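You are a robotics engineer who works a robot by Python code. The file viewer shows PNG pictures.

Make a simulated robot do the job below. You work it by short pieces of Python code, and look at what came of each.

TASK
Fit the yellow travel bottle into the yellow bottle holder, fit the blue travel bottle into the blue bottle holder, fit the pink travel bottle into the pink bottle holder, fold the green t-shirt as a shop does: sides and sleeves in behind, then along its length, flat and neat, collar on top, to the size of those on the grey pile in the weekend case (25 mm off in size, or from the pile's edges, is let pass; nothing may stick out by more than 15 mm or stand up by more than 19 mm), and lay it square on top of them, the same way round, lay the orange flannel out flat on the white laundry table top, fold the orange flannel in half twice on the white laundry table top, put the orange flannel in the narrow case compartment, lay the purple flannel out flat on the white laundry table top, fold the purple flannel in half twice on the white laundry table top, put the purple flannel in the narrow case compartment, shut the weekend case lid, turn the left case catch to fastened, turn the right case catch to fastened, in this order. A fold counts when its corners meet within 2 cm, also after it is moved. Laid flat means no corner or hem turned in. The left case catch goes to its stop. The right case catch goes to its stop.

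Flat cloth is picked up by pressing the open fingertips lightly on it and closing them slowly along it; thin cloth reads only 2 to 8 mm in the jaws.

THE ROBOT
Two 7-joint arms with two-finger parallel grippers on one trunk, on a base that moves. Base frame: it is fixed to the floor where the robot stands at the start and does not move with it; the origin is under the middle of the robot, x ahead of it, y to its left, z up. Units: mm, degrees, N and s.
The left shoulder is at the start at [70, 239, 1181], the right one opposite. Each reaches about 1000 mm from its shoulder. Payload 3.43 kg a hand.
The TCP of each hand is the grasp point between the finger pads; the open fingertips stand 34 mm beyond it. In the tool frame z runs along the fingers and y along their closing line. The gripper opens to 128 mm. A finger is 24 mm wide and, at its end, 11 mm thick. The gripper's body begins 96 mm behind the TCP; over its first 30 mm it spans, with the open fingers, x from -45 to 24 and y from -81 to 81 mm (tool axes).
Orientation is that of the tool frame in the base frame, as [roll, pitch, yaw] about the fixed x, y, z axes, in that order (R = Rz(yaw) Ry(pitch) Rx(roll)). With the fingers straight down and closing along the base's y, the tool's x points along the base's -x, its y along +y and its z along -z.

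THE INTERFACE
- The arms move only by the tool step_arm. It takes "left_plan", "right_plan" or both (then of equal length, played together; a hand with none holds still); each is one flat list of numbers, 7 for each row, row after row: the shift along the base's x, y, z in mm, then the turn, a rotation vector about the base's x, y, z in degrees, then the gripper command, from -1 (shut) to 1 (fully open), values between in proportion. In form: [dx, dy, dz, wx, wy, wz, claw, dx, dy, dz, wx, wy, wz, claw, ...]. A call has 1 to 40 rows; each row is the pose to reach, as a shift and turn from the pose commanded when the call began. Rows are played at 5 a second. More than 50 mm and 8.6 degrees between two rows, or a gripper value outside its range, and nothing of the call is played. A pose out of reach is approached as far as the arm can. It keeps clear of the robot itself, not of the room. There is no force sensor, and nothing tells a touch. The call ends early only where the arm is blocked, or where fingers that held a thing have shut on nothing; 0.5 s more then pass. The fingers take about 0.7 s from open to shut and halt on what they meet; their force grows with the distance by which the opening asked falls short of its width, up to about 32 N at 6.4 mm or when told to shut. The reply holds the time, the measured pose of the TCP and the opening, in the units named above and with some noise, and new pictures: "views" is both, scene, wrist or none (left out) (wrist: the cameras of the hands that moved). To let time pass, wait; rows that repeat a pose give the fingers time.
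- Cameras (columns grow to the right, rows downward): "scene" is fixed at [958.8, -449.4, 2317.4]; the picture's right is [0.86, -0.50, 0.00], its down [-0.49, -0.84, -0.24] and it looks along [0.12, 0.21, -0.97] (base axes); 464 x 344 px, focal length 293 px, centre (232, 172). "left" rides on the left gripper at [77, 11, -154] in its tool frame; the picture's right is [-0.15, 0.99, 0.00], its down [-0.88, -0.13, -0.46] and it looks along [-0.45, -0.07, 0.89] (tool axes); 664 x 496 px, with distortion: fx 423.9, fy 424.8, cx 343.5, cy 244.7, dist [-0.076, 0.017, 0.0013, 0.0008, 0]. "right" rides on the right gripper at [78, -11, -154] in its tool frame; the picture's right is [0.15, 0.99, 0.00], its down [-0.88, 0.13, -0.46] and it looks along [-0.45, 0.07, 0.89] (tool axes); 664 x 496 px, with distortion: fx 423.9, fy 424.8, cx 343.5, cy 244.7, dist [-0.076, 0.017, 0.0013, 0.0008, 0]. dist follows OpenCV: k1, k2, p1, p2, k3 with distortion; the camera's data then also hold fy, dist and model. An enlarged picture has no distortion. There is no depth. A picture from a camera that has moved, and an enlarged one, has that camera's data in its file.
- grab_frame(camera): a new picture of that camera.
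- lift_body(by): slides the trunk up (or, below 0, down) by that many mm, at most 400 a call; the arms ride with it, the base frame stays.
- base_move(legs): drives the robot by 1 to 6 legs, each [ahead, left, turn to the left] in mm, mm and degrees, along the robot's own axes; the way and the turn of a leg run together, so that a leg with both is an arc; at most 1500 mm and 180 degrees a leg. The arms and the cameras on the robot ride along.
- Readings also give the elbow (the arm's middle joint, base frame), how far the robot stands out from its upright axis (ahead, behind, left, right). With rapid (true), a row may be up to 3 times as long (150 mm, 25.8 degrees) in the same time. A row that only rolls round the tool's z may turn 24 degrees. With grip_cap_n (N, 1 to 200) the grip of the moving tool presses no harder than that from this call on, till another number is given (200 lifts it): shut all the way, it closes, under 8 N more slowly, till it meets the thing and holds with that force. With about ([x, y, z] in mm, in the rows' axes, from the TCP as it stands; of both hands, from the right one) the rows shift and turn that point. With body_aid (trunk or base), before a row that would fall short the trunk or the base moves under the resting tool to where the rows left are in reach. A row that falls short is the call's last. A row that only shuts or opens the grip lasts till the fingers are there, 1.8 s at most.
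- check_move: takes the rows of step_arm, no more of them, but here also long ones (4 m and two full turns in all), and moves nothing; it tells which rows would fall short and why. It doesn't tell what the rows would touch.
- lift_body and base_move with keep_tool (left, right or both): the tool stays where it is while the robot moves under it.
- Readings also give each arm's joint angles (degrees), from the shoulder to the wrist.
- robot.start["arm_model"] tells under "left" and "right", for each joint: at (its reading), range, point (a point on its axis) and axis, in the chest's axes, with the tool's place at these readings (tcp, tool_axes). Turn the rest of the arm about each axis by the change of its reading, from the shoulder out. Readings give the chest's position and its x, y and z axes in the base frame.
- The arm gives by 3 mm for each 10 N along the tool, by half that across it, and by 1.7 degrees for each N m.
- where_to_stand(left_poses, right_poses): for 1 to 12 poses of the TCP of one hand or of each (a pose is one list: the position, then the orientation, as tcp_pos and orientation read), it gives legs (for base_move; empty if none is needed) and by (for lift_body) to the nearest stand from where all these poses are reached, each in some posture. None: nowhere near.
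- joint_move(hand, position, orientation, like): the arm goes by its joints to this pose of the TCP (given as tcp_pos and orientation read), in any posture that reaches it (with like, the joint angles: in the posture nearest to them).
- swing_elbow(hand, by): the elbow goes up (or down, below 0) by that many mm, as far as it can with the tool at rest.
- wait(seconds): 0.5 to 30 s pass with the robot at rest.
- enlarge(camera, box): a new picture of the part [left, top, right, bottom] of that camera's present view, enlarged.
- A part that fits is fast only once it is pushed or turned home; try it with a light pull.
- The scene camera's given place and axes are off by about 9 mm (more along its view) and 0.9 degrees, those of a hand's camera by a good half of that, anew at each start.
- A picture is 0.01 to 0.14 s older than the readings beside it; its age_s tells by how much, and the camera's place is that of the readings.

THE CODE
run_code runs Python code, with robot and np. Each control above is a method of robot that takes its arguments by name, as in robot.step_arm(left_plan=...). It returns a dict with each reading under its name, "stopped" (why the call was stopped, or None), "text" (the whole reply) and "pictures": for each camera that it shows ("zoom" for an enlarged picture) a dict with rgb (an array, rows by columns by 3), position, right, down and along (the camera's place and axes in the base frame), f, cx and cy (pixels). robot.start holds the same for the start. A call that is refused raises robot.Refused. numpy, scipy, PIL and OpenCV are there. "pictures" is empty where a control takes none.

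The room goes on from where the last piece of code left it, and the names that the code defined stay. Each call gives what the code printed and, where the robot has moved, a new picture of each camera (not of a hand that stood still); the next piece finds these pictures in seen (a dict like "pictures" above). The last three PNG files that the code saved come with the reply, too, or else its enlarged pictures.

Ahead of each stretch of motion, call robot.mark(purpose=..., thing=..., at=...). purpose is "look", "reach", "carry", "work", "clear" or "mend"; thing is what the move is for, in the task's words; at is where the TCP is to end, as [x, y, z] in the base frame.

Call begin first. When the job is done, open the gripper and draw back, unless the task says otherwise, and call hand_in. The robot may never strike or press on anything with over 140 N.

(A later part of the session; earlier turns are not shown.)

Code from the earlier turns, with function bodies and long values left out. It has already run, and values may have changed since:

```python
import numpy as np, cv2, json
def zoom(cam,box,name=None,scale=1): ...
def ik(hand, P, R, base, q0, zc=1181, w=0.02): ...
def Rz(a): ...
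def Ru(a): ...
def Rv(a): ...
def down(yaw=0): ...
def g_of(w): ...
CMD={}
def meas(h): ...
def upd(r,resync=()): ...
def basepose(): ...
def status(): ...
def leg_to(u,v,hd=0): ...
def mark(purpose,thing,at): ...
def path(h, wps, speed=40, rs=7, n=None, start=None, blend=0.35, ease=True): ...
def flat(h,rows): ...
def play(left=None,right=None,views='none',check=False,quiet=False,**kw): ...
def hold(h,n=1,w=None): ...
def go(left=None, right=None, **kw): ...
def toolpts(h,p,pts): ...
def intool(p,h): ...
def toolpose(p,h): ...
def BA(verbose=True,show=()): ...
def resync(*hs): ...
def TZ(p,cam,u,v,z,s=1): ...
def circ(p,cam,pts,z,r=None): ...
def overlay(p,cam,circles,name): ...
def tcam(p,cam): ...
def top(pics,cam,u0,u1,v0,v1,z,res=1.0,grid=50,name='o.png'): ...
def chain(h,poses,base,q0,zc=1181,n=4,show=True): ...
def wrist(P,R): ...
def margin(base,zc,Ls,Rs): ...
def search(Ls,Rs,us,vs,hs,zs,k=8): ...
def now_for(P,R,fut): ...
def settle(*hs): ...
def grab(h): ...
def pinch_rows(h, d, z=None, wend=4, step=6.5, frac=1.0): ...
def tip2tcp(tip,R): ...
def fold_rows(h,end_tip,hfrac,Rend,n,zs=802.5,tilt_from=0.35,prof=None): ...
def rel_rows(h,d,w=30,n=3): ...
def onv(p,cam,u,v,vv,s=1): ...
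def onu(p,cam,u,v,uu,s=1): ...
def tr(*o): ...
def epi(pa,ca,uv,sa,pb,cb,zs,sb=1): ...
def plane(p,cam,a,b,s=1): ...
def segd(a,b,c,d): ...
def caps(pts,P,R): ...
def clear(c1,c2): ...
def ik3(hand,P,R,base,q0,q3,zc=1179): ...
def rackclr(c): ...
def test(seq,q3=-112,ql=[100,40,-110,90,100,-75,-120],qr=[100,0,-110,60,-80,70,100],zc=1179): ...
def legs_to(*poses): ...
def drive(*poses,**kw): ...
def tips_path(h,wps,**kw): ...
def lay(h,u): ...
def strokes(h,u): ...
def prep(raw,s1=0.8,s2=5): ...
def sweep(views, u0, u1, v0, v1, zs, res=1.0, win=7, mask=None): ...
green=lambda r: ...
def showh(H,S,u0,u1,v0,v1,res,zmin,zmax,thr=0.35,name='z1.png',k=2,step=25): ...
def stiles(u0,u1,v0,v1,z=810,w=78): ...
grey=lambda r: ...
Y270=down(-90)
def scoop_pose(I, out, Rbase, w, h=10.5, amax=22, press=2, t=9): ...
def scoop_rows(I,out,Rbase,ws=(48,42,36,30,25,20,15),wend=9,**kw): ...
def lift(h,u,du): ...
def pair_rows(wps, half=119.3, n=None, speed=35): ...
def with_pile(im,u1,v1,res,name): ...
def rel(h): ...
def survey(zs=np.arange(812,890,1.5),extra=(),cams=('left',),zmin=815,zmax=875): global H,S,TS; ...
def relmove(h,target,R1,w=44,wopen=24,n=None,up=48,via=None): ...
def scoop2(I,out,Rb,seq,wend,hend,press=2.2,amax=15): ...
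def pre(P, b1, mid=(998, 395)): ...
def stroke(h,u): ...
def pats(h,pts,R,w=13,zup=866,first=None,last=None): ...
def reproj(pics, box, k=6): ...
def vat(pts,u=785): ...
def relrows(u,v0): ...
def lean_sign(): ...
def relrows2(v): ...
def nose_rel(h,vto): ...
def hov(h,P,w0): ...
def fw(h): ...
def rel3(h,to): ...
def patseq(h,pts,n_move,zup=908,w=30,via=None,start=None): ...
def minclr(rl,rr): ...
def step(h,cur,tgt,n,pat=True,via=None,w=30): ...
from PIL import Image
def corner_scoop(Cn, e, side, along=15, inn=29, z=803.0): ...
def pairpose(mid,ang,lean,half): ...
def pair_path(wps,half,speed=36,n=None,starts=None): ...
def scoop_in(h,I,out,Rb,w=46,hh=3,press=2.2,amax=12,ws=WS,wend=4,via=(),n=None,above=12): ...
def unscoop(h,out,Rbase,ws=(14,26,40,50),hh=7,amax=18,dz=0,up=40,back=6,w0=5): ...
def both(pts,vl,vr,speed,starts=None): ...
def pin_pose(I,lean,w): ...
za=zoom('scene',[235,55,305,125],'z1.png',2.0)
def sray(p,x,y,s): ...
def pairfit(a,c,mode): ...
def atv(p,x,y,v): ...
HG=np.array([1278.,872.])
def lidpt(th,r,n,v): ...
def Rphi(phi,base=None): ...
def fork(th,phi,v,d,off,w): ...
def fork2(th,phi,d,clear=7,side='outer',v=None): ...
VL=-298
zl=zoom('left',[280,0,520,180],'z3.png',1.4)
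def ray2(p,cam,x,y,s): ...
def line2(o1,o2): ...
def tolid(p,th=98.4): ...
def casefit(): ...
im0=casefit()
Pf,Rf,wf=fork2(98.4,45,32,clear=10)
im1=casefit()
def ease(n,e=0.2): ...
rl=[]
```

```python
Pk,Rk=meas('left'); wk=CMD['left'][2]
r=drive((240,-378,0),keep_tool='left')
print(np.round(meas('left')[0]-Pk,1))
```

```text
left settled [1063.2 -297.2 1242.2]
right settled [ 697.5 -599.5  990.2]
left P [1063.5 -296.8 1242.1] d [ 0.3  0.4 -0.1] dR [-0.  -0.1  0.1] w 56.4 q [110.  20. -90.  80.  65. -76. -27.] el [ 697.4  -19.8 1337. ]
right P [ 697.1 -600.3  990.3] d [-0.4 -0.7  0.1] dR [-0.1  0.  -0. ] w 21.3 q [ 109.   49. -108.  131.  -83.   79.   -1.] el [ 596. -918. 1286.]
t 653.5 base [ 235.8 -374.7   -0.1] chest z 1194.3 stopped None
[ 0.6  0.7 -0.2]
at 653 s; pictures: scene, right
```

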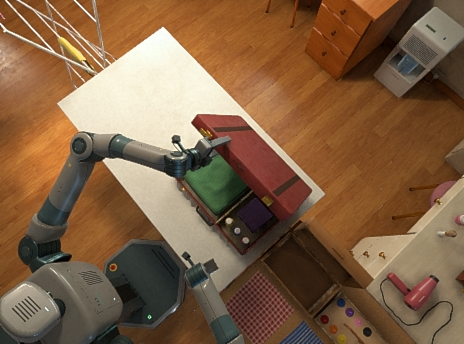

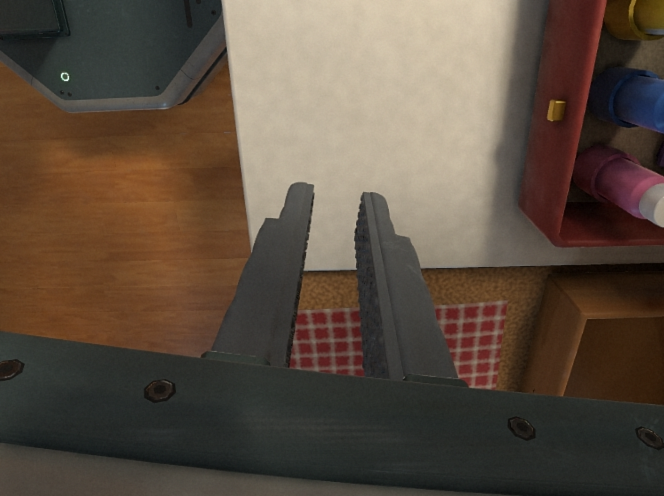

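```python
def under(th,phi,d,w,E=None):
    R=Rphi(phi); E=lidpt(th,422.5,-2,VL) if E is None else np.array(E,float)
    return (E+d*R[:,2]+w/2*R[:,1]-34*R[:,2],R,float(w))
P,R,w=CMD['left']; tipi=P+34*R[:,2]-w/2*R[:,1]
ths=np.arange(50,62,0.05); k=np.argmin([abs((lidpt(t,422.5,-2,VL)-tipi)@R[:,1]) for t in ths]); th0=ths[k]; d0=(tipi-lidpt(th0,422.5,-2,VL))@R[:,2]; print(th0,d0)
rl=[]
for x in ease(22,0.22):
    th=th0+(5-th0)*x
    rl.append(under(th,np.interp(th,[5,20,40,th0],[24,29,36,42]),np.interp(th,[5,25,th0],[15,22,d0]),np.interp(th,[5,20,35,th0],[66,60,55,55])))
b=basepose(); print(minclr(rl,hold('right',len(rl))))
mark('work','weekend case lid',rl[-1][0])
go(left=rl)
pl=grab('left'); zl=zoom('left',[130,80,450,320],'z1.png',1.4)
pr=grab('right'); zr=zoom('right',[464,40,664,260],'z2.png',1.3)
```

```text
56.44999999999963 36.17359200751937
[281, 266, 238, 209, 186, 163, 150, 148, 157, 172, 181]
left P [ 853.3 -296.8  944.7] d [ 0.3  1.2 -0. ] dR [-0.1  0.2  0.1] w 66.1 q [  85.   25. -113.  130.    8. -100.   23.] el [ 708.    16.9 1148. ]
right P [ 697.4 -600.   990.5] d [-0.1 -0.5  0.3] dR [-0.1  0.  -0. ] w 21.3 q [ 109.   49. -108.  131.  -83.   79.   -1.] el [ 596. -918. 1286.]
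t 658.2 base [ 235.9 -374.6   -0.1] chest z 1194.0 stopped None
at 658 s; pictures: scene, left, z1.png, z2.png
```

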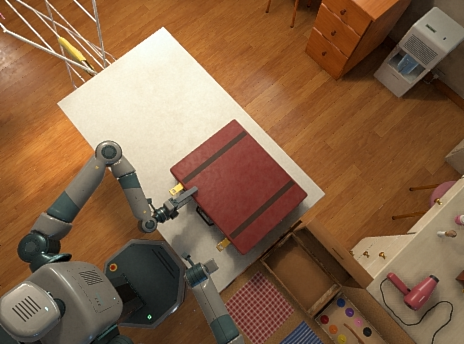

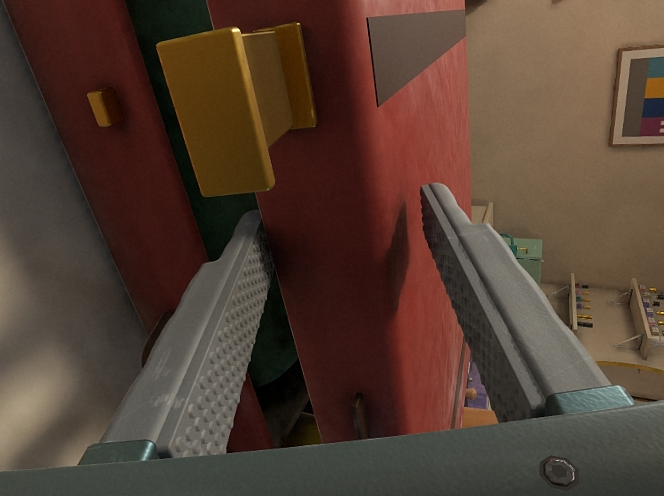

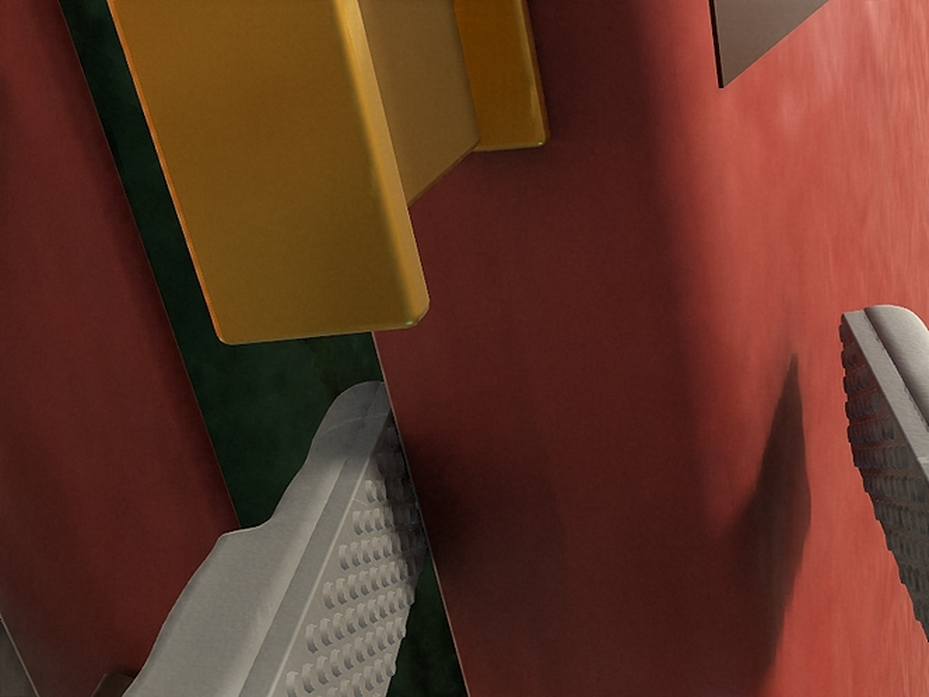

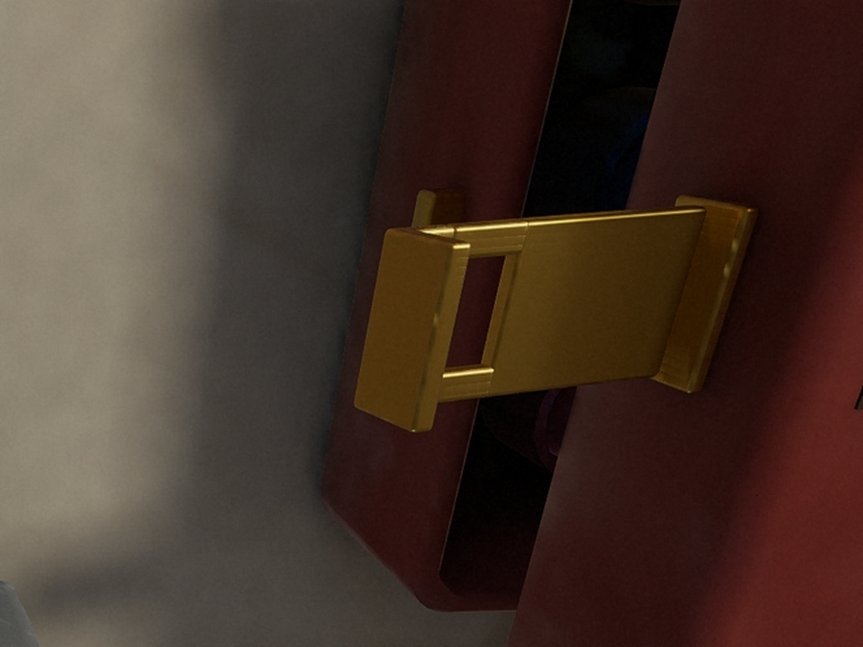

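```python
def ray2(p,cam,x,y,s):
    a=TZ(p,cam,x,y,850,s); c=TZ(p,cam,x,y,900,s); return a[[0,2]],(c-a)[[0,2]]
print('lid edge',line2((zl,'left',420,512,1.4),(zr,'right',630,200,1.3)),line2((zl,'left',467,690,1.4),(zr,'right',680,2,1.3)))
print('case inner edge',line2((zl,'left',222,475,1.4),(zr,'right',530,180,1.3)),line2((zl,'left',62,2,1.4),(zr,'right',445,560,1.3)))
print('case bottom',TZ(zr,'right',385,100,800,1.3),TZ(zr,'right',322,495,800,1.3),TZ(pl,'left',110,262,800))
P,R=meas('left'); print('inner pad tip',P+34*R[:,2]-33*R[:,1])
```

```text
lid edge [859.9 904.6] [858.5 905.7]
case inner edge [864.2 861.5] [866.  860.1]
case bottom [ 855.2 -547.6  800. ] [ 857.2 -661.8  800. ] [ 852.3 -310.9  800. ]
inner pad tip [ 870.8 -296.8  900.7]
at 658 s; pictures: none, as the robot has not moved
```

```python
rl=[under(0,24,d,66,E=(u,VL,z_)) for u,z_,d in ((858.5,901,11.5),(858,894,9),(857.7,888,6.5),(857.5,884,4.8),(857.5,881,3.2),(857.5,878.5,1.7),(857.5,876.5,0),(857.5,875,-3),(857.5,874,-9))]
go(left=rl,quiet=True)
P,R,w=CMD['left']
rl=path('left',[(P-45*R[:,2]+[0,0,4],R,50)],speed=20)
mark('clear','weekend case lid',rl[-1][0])
go(left=rl)
pl=grab('left'); zl=zoom('left',[130,0,450,240],'z1.png',1.4)
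pr=grab('right'); zr=zoom('right',[464,40,664,260],'z2.png',1.3)
TS=stiles(770,900,-680,-120,890)
top(TS,'scene',760,920,-700,-110,895,0.5,grid=20,name='z3.png')
```

```text
left P [ 791.7 -298.4  944.4] d [ 1.2 -0.4  0.5] dR [ 0.   0.1 -0. ] w 49.8 q [  82.   23. -114.  138.    6. -111.   25.] el [ 710.1    0.2 1125. ]
right P [ 697.2 -600.1  990.5] d [-0.3 -0.6  0.3] dR [-0.1  0.  -0. ] w 21.3 q [ 109.   49. -108.  131.  -83.   79.   -1.] el [ 596. -918. 1286.]
t 662.3 base [ 236.  -374.7   -0.1] chest z 1194.2 stopped None
at 662 s; pictures: scene, left, z1.png, z2.png, z3.png
```

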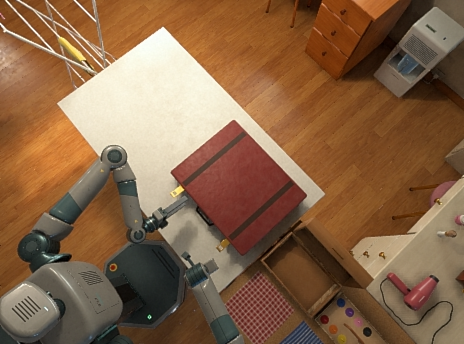

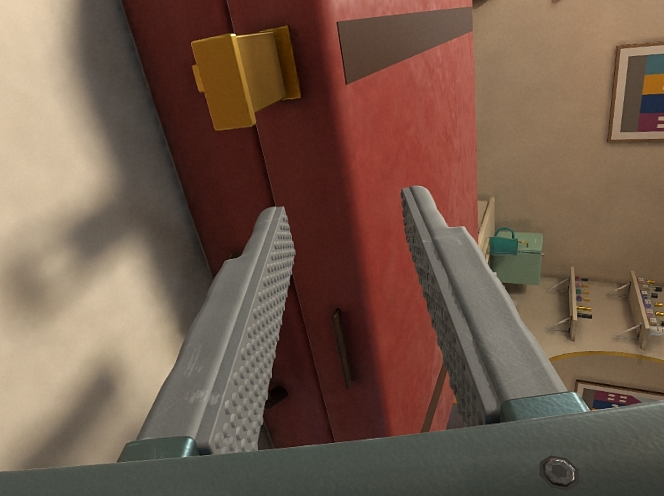

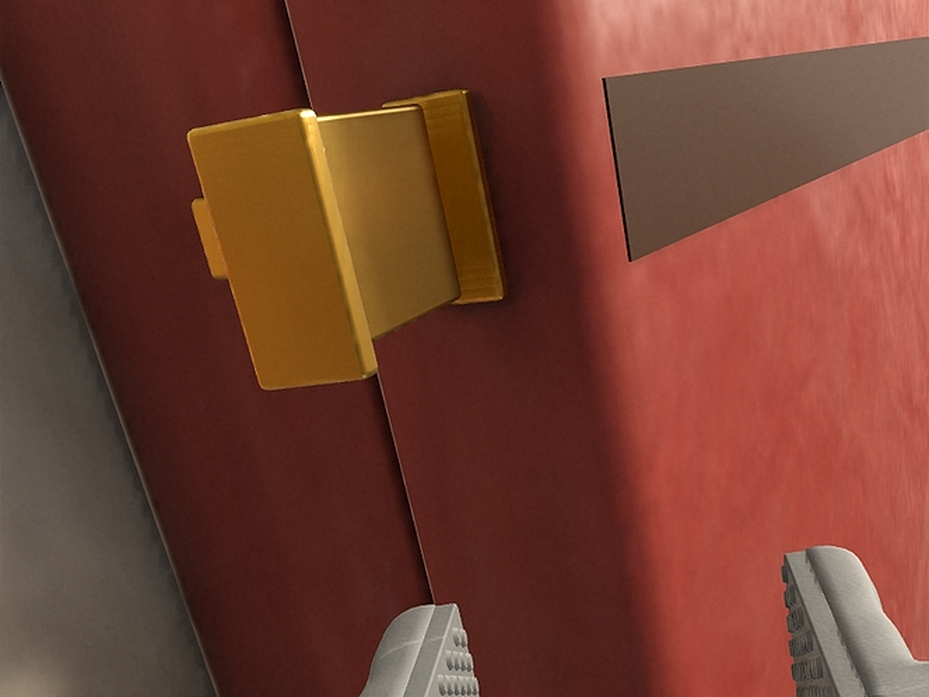

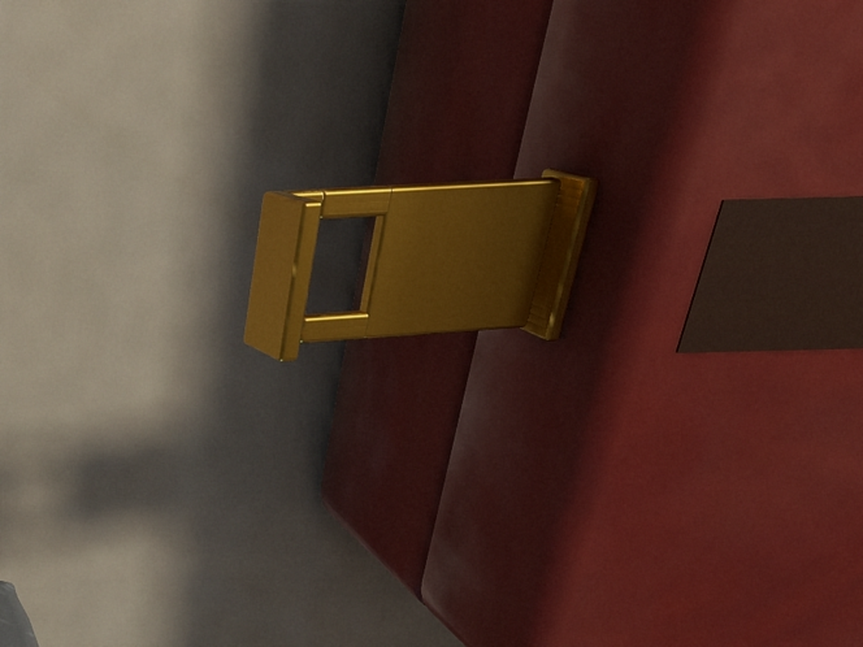

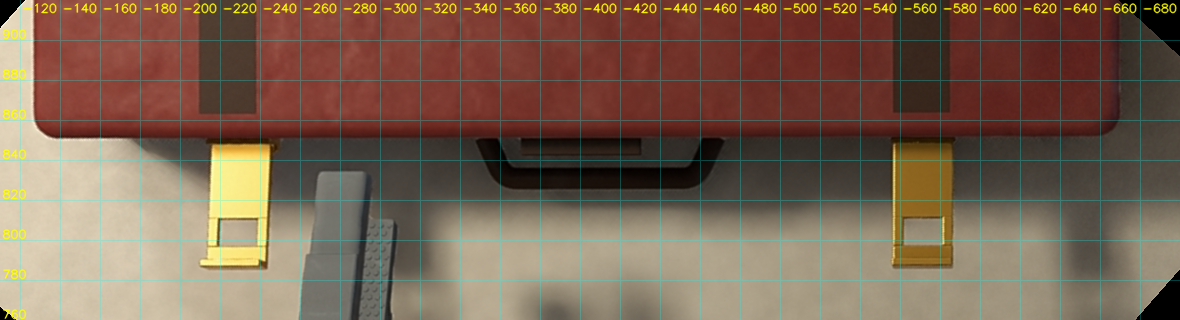

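```python
def spx(u,v,z=895):
    return u,v,z
def ray_s(u,v,z=895):
    c=tcam(TS[0],'scene')['position']; p=np.array([u,v,z],float); return c,(p-c)/np.linalg.norm(p-c)
def ray_h(p,cam,x,y,s):
    a=TZ(p,cam,x,y,850,s); c=TZ(p,cam,x,y,900,s); d=(a-c); return c,d/np.linalg.norm(d)
def meet(r1,r2):
    (a,d),(c,e)=r1,r2; t=np.linalg.lstsq(np.stack([d,-e],1),c-a,rcond=None)[0]; return a+d*t[0],c+e*t[1]
def o2uv(x,y): return 920-y*0.5,-110-x*0.5
print('LEFT')
for nm,sp,hp in (('plate root L',(212,145),(418,108)),('plate root R',(271,145),(459,297)),('tab top L',(200,265),(305,111)),('tab top R',(260,265),(366,378))):
    print(nm,*meet(ray_h(zl,'left',*hp,1.4),ray_s(*o2uv(*sp))))
print('RIGHT')
for nm,sp,hp in (('plate root L',(893,143),(557,180)),('plate root R',(952,143),(525,326)),('hole near L',(903,217),(385,213)),('tab top L',(893,267),(308,199)),('tab top R',(952,267),(283,360))):
    print(nm,*meet(ray_h(zr,'right',*hp,1.3),ray_s(*o2uv(*sp))))
# lower end of the tab, on the same plane u as its top edge
for nm,hp in (('tab low L',(189,132)),('tab low R',(263,388))):
    c,d=ray_h(zl,'left',*hp,1.4); print(nm,[np.round(c+d*(u-c[0])/d[0],1) for u in (787,791)])
for nm,hp in (('seam',(400,470)),):
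    c,d=ray_h(zl,'left',*hp,1.4); print(nm,[np.round(c+d*(u-c[0])/d[0],1) for u in (853,856)])
```

```text
LEFT
plate root L [ 847.4 -217.3  896.2] [ 847.5 -216.4  896.5]
plate root R [ 847.4 -246.2  896.4] [ 847.5 -245.9  896.5]
tab top L [ 788.8 -217.1  919.1] [ 788.8 -216.8  919.2]
tab top R [ 788.6 -246.5  918.3] [ 788.8 -246.1  918.4]
RIGHT
plate root L [ 848.7 -556.   897.5] [ 848.5 -556.6  897.5]
plate root R [ 849.  -585.   898.3] [ 848.5 -586.1  898.2]
hole near L [ 812.4 -560.5  904.2] [ 811.8 -561.8  904.1]
tab top L [ 789.2 -554.7  923.1] [ 788.1 -557.6  923.1]
tab top R [ 789.5 -584.3  922.4] [ 788.  -586.5  922.4]
tab low L [array([ 787. , -217. ,  903.5]), array([ 791. , -216.8,  899.9])]
tab low R [array([ 787. , -246.5,  903.4]), array([ 791. , -247.3,  899.8])]
seam [array([ 853. , -277.5,  871.4]), array([ 856. , -278.4,  869.2])]
at 662 s; pictures: none, as the robot has not moved
```

```python
HC=np.array([848.5,894.5]); RQ=63.
def qpt(aq,v,r=RQ): a=np.radians(aq); return np.array([HC[0]-r*np.sin(a),v,HC[1]-r*np.cos(a)])
def catchpose(aq,v,base=None,l0=25,l1=52,yaw=0,drop=1.5):
    lean=np.interp(aq,[13,113],[l1,l0]); R=Rz(yaw)@Rv(-lean)@(Y270 if base is None else base)
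    up=Rv(-lean)@np.array([1.,0,0]); return (tip2tcp(qpt(aq,v)-drop*up,R),R,0.)
VLc=-231.5
P0,R0,_=catchpose(115,VLc)
rl=path('left',[(tip2tcp([797,-275,958],Rv(-48)@Y270),Rv(-48)@Y270,10),(P0+[0,0,20],R0,0),(P0+[0,0,2],R0,0)],speed=[22,22,9])
mark('reach','left case catch',P0)
go(left=rl)
z=zoom('left',[200,100,480,310],'z1.png',1.2)
```

```text
left P [ 776.2 -231.   953.9] d [0.5 0.5 0.6] dR [-0.1 -0.1  0.1] w 0.0 q [ 90.  39. -95. 133.  62. -88.   5.] el [ 663.1  107.2 1193. ]
right P [ 697.1 -599.6  990.6] d [-0.4 -0.   0.4] dR [-0.1  0.  -0. ] w 21.3 q [ 109.   49. -108.  131.  -83.   80.   -1.] el [ 596. -918. 1286.]
t 664.7 base [ 235.9 -374.6   -0.1] chest z 1193.1 stopped None
at 665 s; pictures: scene, left, z1.png
```

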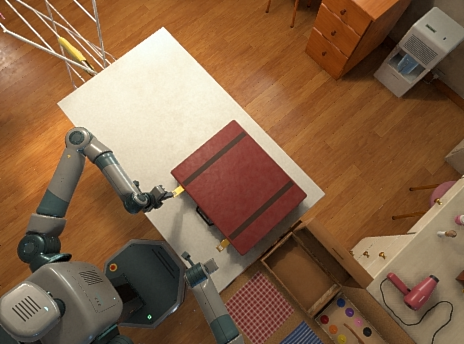

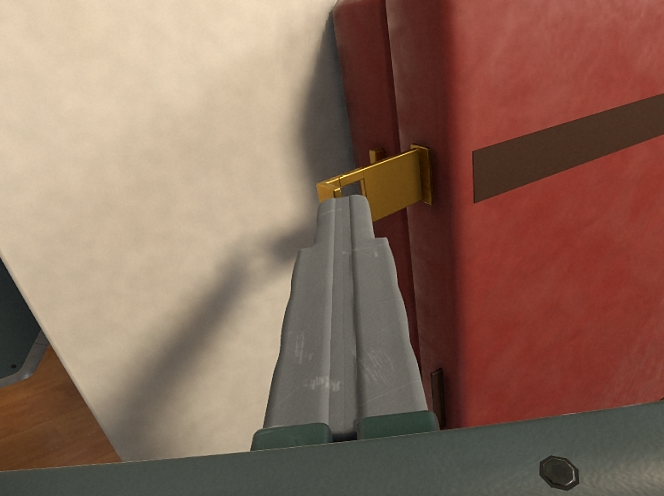

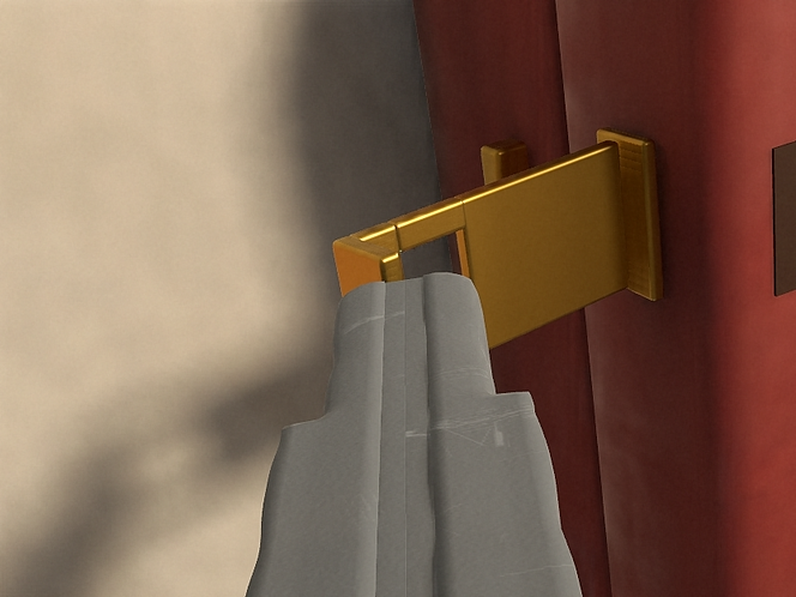

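```python
rl=[catchpose(115+(38-115)*x,VLc) for x in ease(9)]
mark('work','left case catch',catchpose(12,VLc)[0])
go(left=rl)
z=zoom('left',[240,100,480,280],'z1.png',1.2)
```

```text
left P [ 785.4 -231.2  868.1] d [0.9 0.3 0.4] dR [-0.   0.   0.1] w 0.0 q [  77.   37. -107.  136.   20.  -92.   16.] el [ 658.2   96.9 1105. ]
right P [ 697.1 -599.6  990.5] d [-0.4 -0.   0.3] dR [-0.1  0.  -0. ] w 21.3 q [ 109.   49. -108.  131.  -83.   79.   -1.] el [ 596. -918. 1286.]
t 666.8 base [ 235.9 -374.6   -0.1] chest z 1194.4 stopped None
at 667 s; pictures: scene, left, z1.png
```

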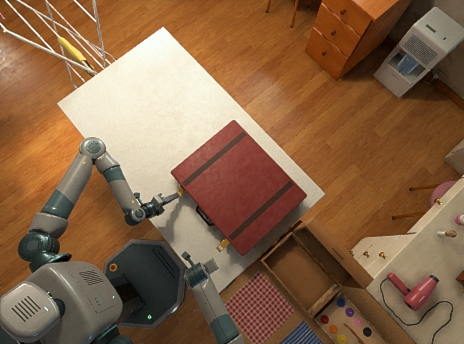

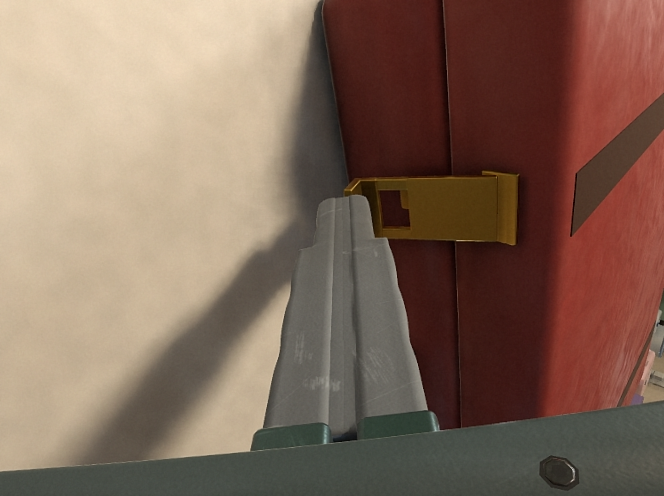

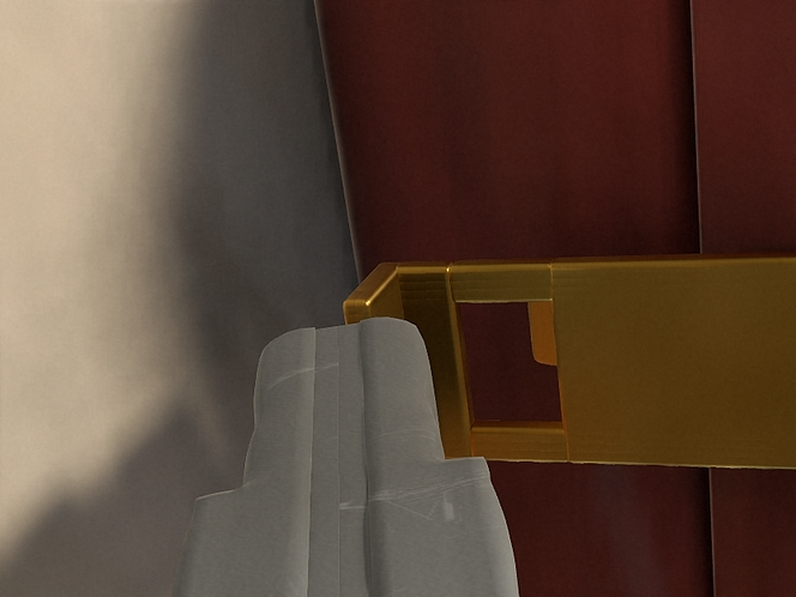

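```python
rl=[catchpose(a_,VLc) for a_ in (34,28,22,17,14,12)]
go(left=rl)
z=zoom('left',[240,100,480,280],'z1.png',1.2)
TS=stiles(770,900,-680,-120,890)
top(TS,'scene',760,920,-700,-110,895,0.5,grid=20,name='z3.png')
```

```text
left P [ 805.4 -230.8  853.8] d [-2.3  0.7  1.2] dR [0.1 0.1 0.2] w 0.0 q [  74.   37. -110.  133.   10.  -92.   16.] el [ 654.6   93.5 1086. ]
right P [ 696.7 -599.4  990.8] d [-0.8  0.1  0.6] dR [-0.1  0.  -0. ] w 21.3 q [ 109.   49. -108.  131.  -83.   79.   -1.] el [ 597.  -918.1 1286. ]
t 668.4 base [ 235.8 -374.6   -0.1] chest z 1194.4 stopped None
at 668 s; pictures: scene, left, z1.png, z3.png
```

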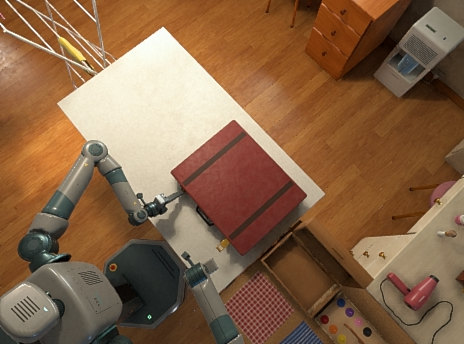

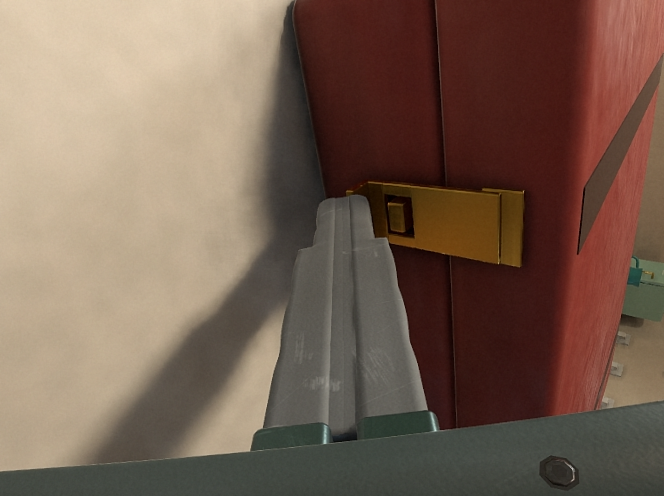

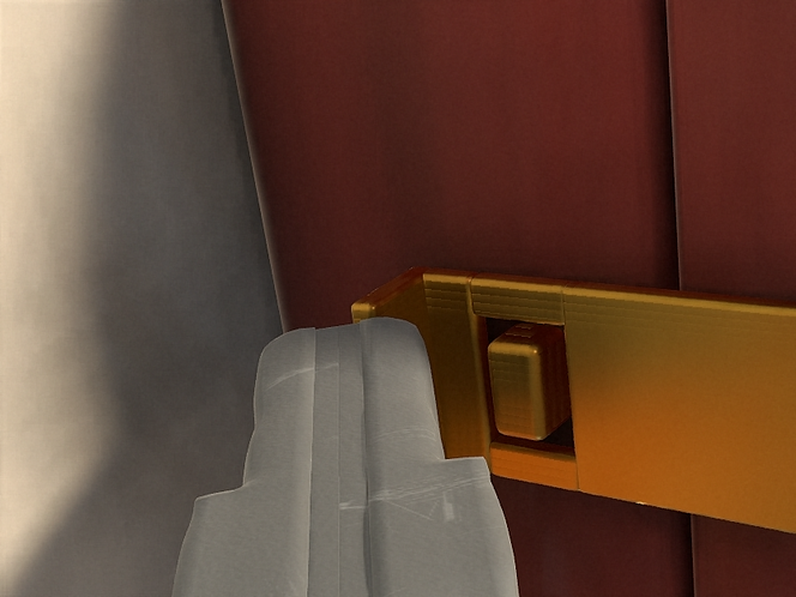

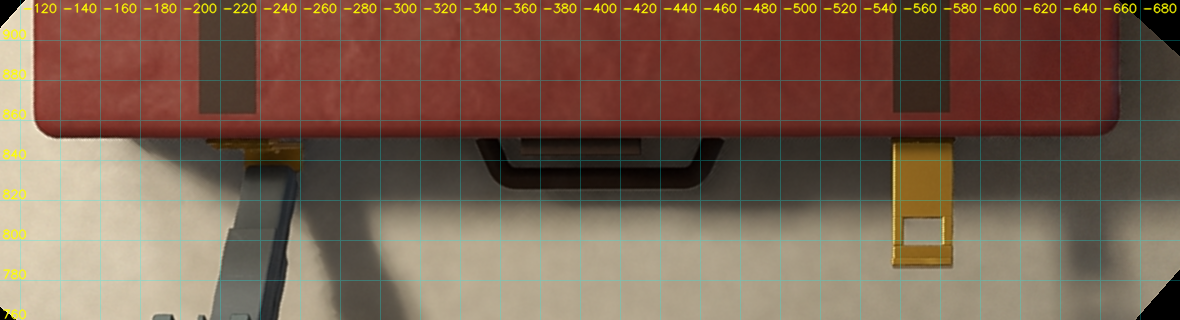

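```python
P,R,w=CMD['left']; Pm0=meas('left')[0]
go(left=[(P+[1.5,0,-0.4],R,0.),(P+[3.2,0,-0.8],R,0.),(P+[3.2,0,-0.8],R,0.)])
print(np.round(meas('left')[0]-Pm0,1))
z=zoom('left',[240,100,480,280],'z1.png',1.2)
TS=stiles(770,900,-680,-120,890)
top(TS,'scene',760,920,-700,-110,895,0.5,grid=20,name='z3.png')
```

```text
left P [ 806.1 -232.3  854.1] d [-4.8 -0.8  2.3] dR [-0.   0.2  0.1] w 0.0 q [  74.   37. -110.  132.   10.  -91.   16.] el [ 654.6   93.5 1086. ]
right P [ 696.1 -599.9  991.1] d [-1.4 -0.4  0.9] dR [-0.1 -0.1 -0. ] w 21.3 q [ 109.   49. -108.  131.  -83.   79.   -1.] el [ 597.  -918.1 1286. ]
t 669.3 base [ 235.8 -374.6   -0.1] chest z 1194.5 stopped None
[ 0.8 -1.5  0.3]
at 669 s; pictures: scene, z1.png, z3.png
```

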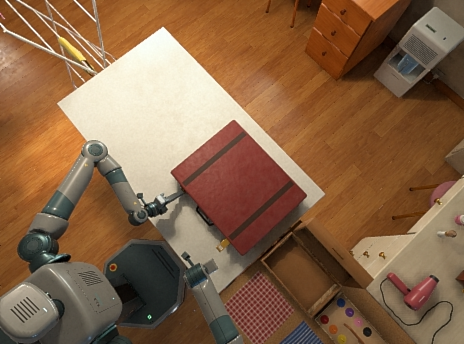

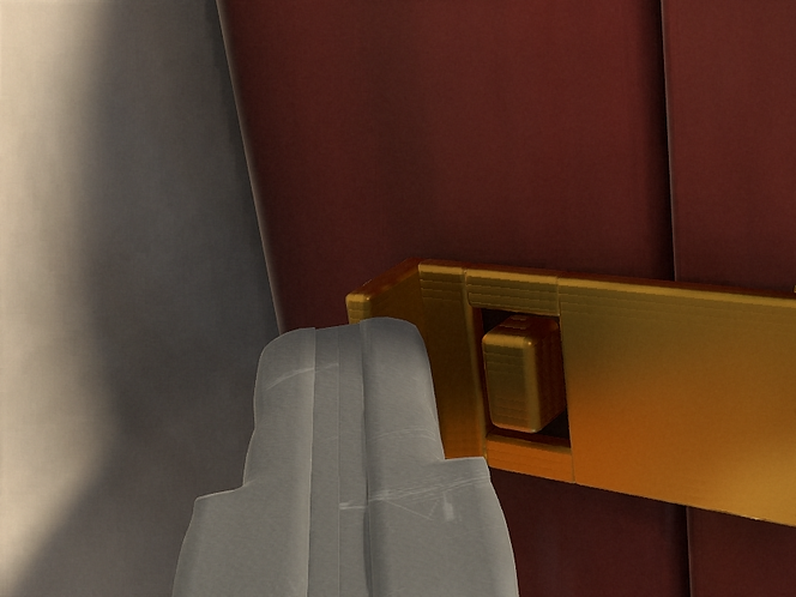

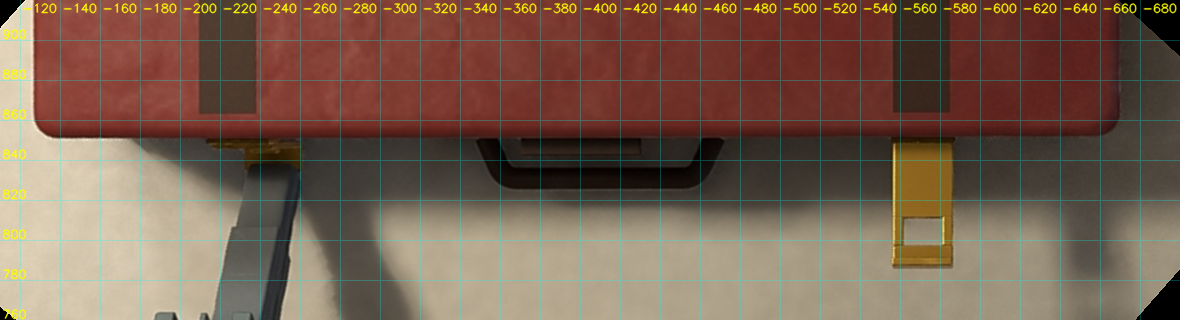

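```python
VRc=-571.
for l1 in (52,46,42,38):
    P0,R0,_=catchpose(115,VRc,l1=l1)
    rr=path('right',[(P0+[0,0,22],R0,0),(P0+[0,0,2],R0,0)],speed=[26,9])
    rr2=[catchpose(115+(11-115)*x,VRc,l1=l1) for x in ease(13)]
    print(l1); r=play(right=rr+rr2,check=True)
```

```text
52
21 rows; right hand would fall short: row 19, 20, 21 (row 19: joint 5 at its end (1 is at the shoulder); short by 12.0 mm and 3.0 degrees; another posture of the arm reaches the last pose; with body_aid the robot looks for a place from which the rows are in reach)
46
21 rows; every row is in reach
42
21 rows; every row is in reach
38
21 rows; every row is in reach
at 669 s; pictures: scene
```

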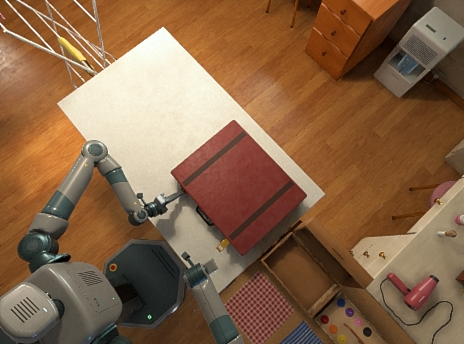

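```python
P,R,w=CMD['left']
rl=path('left',[(P+[-16,0,3],R,0),(P+[-60,15,50],Rv(-36)@Y270,40),([690,-150,1000],Rv(-5)@Y270,128)],speed=[9,24,30])
P0,R0,_=catchpose(115,VRc,l1=44)
P0=P0+[0,0,1.5]
rr=path('right',[(P0+[-2,0,24],R0,0),(P0+[0,0,2],R0,0)],speed=[22,8],n=len(rl))
b=basepose(); print(len(rl),minclr(rl,rr))
mark('reach','right case catch',P0)
go(left=rl,right=rr)
z=zoom('right',[200,100,480,310],'z1.png',1.2)
TS=stiles(770,900,-680,-120,890)
top(TS,'scene',810,880,-290,-170,833,0.125,grid=10,name='z3.png')
```

```text
11 [260, 246, 221, 220, 245, 267]
left P [ 690.4 -150.2  999.9] d [ 0.4 -0.2 -0.1] dR [ 0.1 -0.2  0.2] w 127.9 q [ 98.  52. -91. 136.  92. -90.  -6.] el [ 595.9  180.1 1233. ]
right P [ 775.  -572.1  955.4] d [-0.7 -1.1  0.6] dR [ 0.  -0.  -0.1] w 0.0 q [ 104.   44. -111.  134. -117.   76.    5.] el [ 625.4 -895.8 1259. ]
t 672.7 base [ 235.9 -374.6   -0.1] chest z 1193.9 stopped None
at 673 s; pictures: scene, right, left, z1.png, z3.png
```

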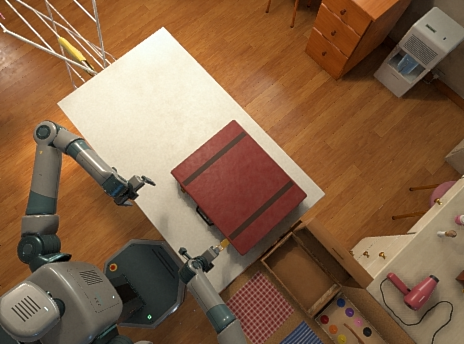

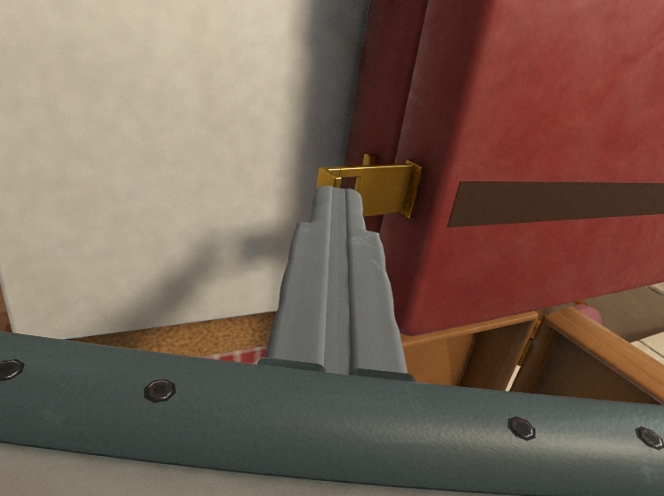

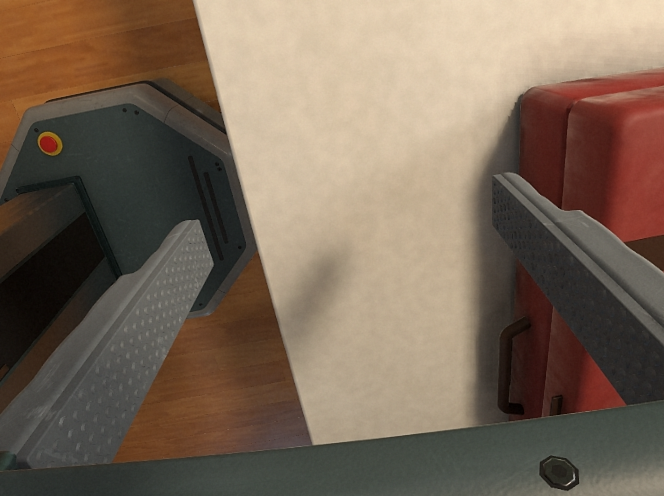

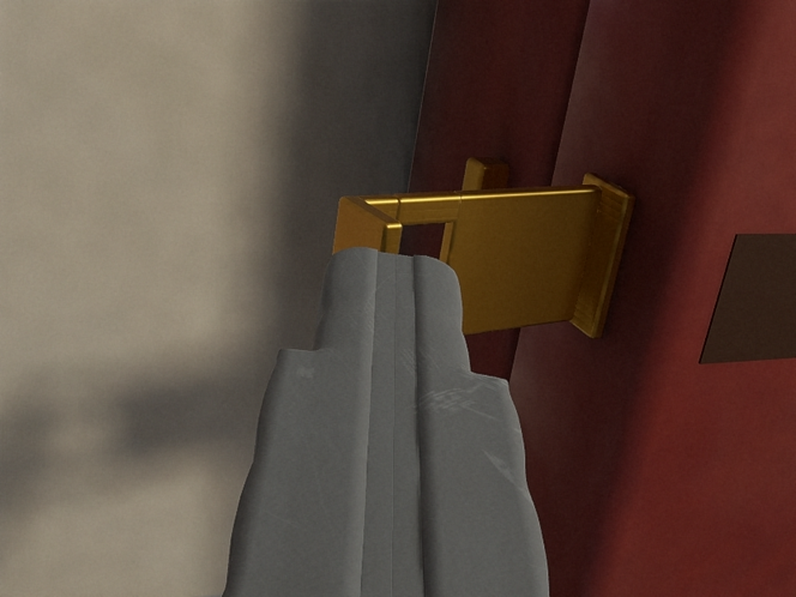

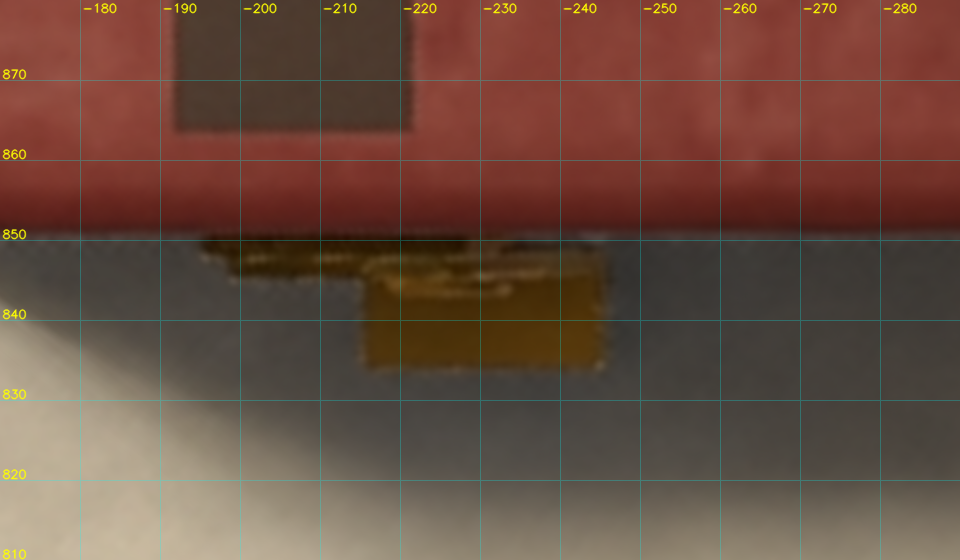

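```python
rr=[catchpose(116+(30-116)*x,VRc,l1=44) for x in ease(9,0.15)][:-1]+[catchpose(a_,VRc,l1=44) for a_ in (28,22,17,14,12)]
P,R,w=rr[-1]; rr+=[(P+[1.5,0,-0.4],R,0.),(P+[3.0,0,-0.8],R,0.),(P+[3.0,0,-0.8],R,0.)]
rr=[(p+[0,0.7,0],R_,w_) for p,R_,w_ in rr]
mark('work','right case catch',rr[-1][0])
go(right=rr)
z=zoom('right',[240,100,480,280],'z1.png',1.2)
TS=stiles(770,900,-680,-120,890)
top(TS,'scene',760,920,-700,-110,895,0.5,grid=20,name='z3.png')
```

```text
left P [ 689.5 -150.  1000.7] d [-0.5 -0.   0.7] dR [ 0.1 -0.2  0.2] w 127.9 q [ 98.  52. -91. 136.  91. -89.  -6.] el [ 595.9  180.1 1233. ]
right P [ 806.3 -571.3  857.1] d [-7.4 -1.   1.6] dR [ 0.   0.3 -0.1] w 0.0 q [  87.   42. -119.  132. -159.   79.   18.] el [ 639.8 -883.1 1160. ]
t 676.0 base [ 235.7 -374.7   -0.1] chest z 1194.9 stopped None
at 676 s; pictures: scene, right, z1.png, z3.png
```

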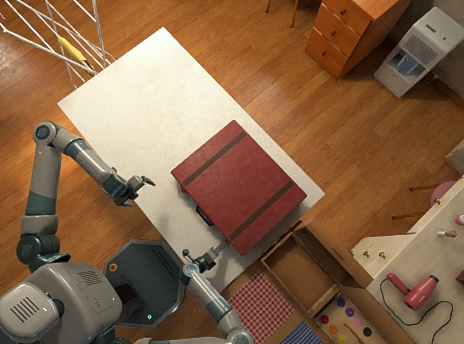

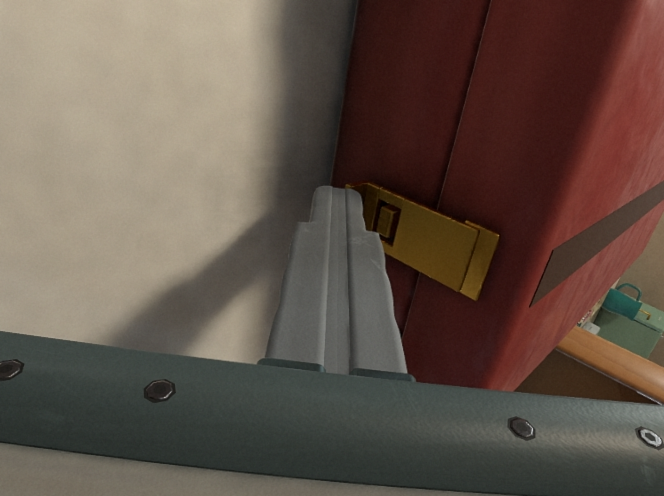

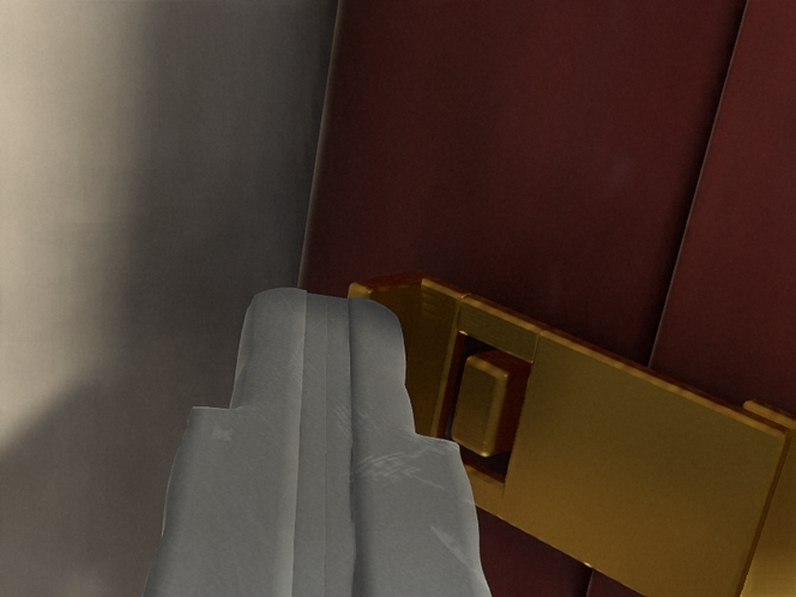

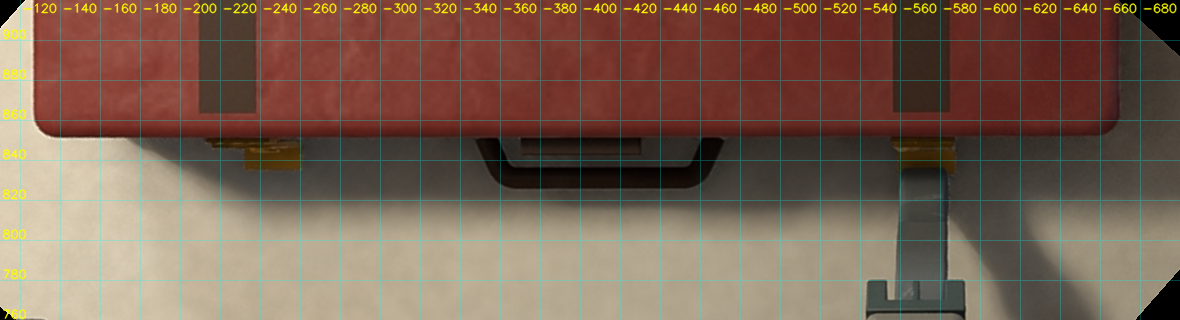

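```python
ta=stiles(825,860,-255,-205,850,w=40); tb=stiles(825,860,-595,-545,850,w=40)
ia,_=top(ta,'scene',820,870,-270,-190,833,0.1,grid=5,name=None); ib,_=top(tb,'scene',820,870,-610,-530,833,0.1,grid=5,name=None)
Image.fromarray(np.vstack([ia,ib])).save('z1.png')
zr=zoom('right',[330,165,510,300],'z2.png',1.4)
```

```text
at 676 s; pictures: z1.png, z2.png
```

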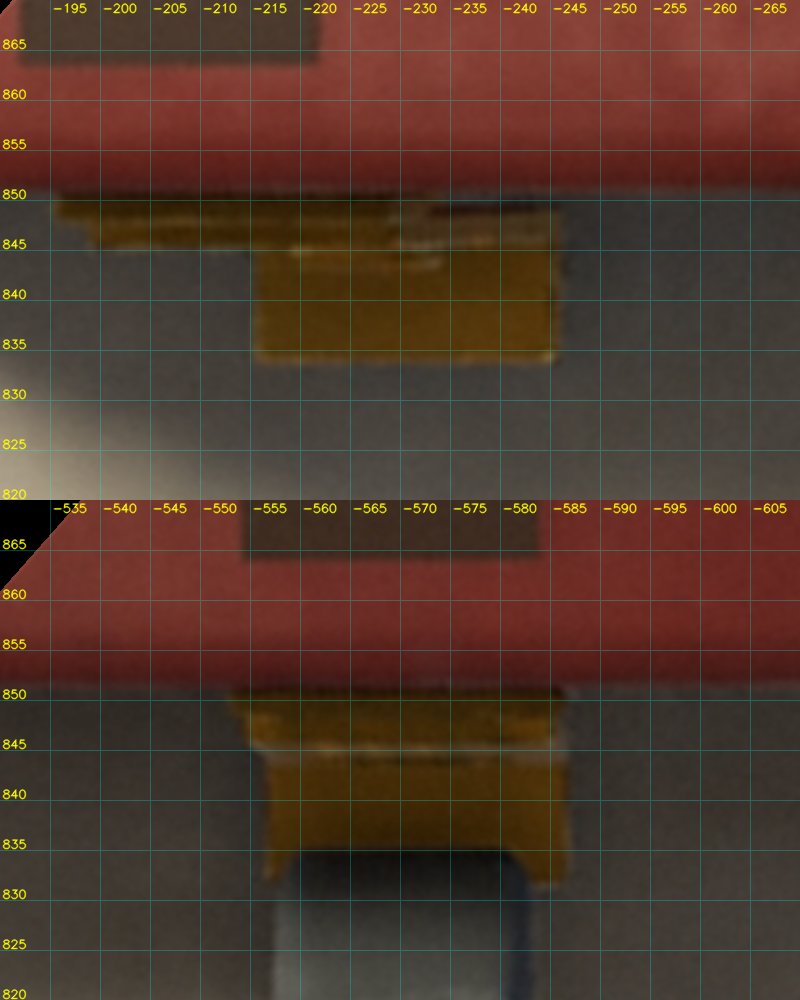

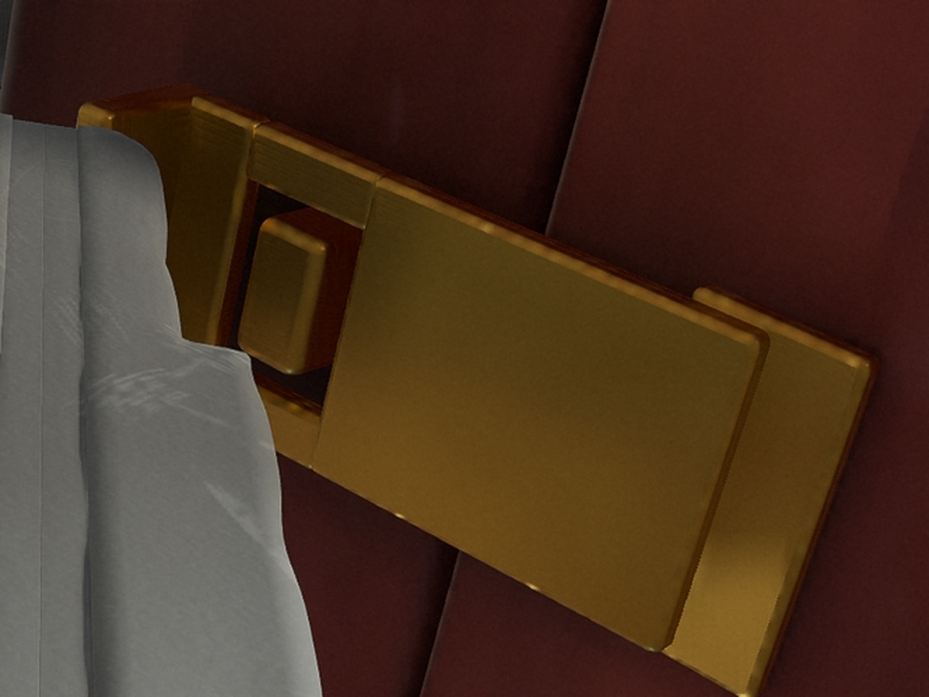

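```python
P,R,w=CMD['right']; Pm0=meas('right')[0]
go(right=[(P+[1.5,0,-0.4],R,0.),(P+[3.2,0,-0.8],R,0.),(P+[3.2,0,-0.8],R,0.)])
print(np.round(meas('right')[0]-Pm0,1))
ta=stiles(825,860,-255,-205,850,w=40); tb=stiles(825,860,-595,-545,850,w=40)
ia,_=top(ta,'scene',820,870,-270,-190,833,0.1,grid=5,name=None); ib,_=top(tb,'scene',820,870,-610,-530,833,0.1,grid=5,name=None)
Image.fromarray(np.vstack([ia,ib])).save('z1.png')
zr=zoom('right',[330,165,510,300],'z2.png',1.4)
```

```text
left P [ 689.9 -150.1 1000.5] d [-0.1 -0.1  0.5] dR [ 0.1 -0.2  0.2] w 127.9 q [ 98.  52. -91. 136.  91. -89.  -6.] el [ 596.9  180.  1233. ]
right P [ 810.8 -571.6  857.1] d [-6.1 -1.3  2.4] dR [-0.2  0.1 -0.1] w 0.0 q [  87.   42. -119.  132. -159.   78.   18.] el [ 641.  -882.3 1160. ]
t 677.0 base [ 236.  -374.7   -0.1] chest z 1194.9 stopped None
[ 4.5 -0.3  0. ]
at 677 s; pictures: scene, right, z1.png, z2.png
```

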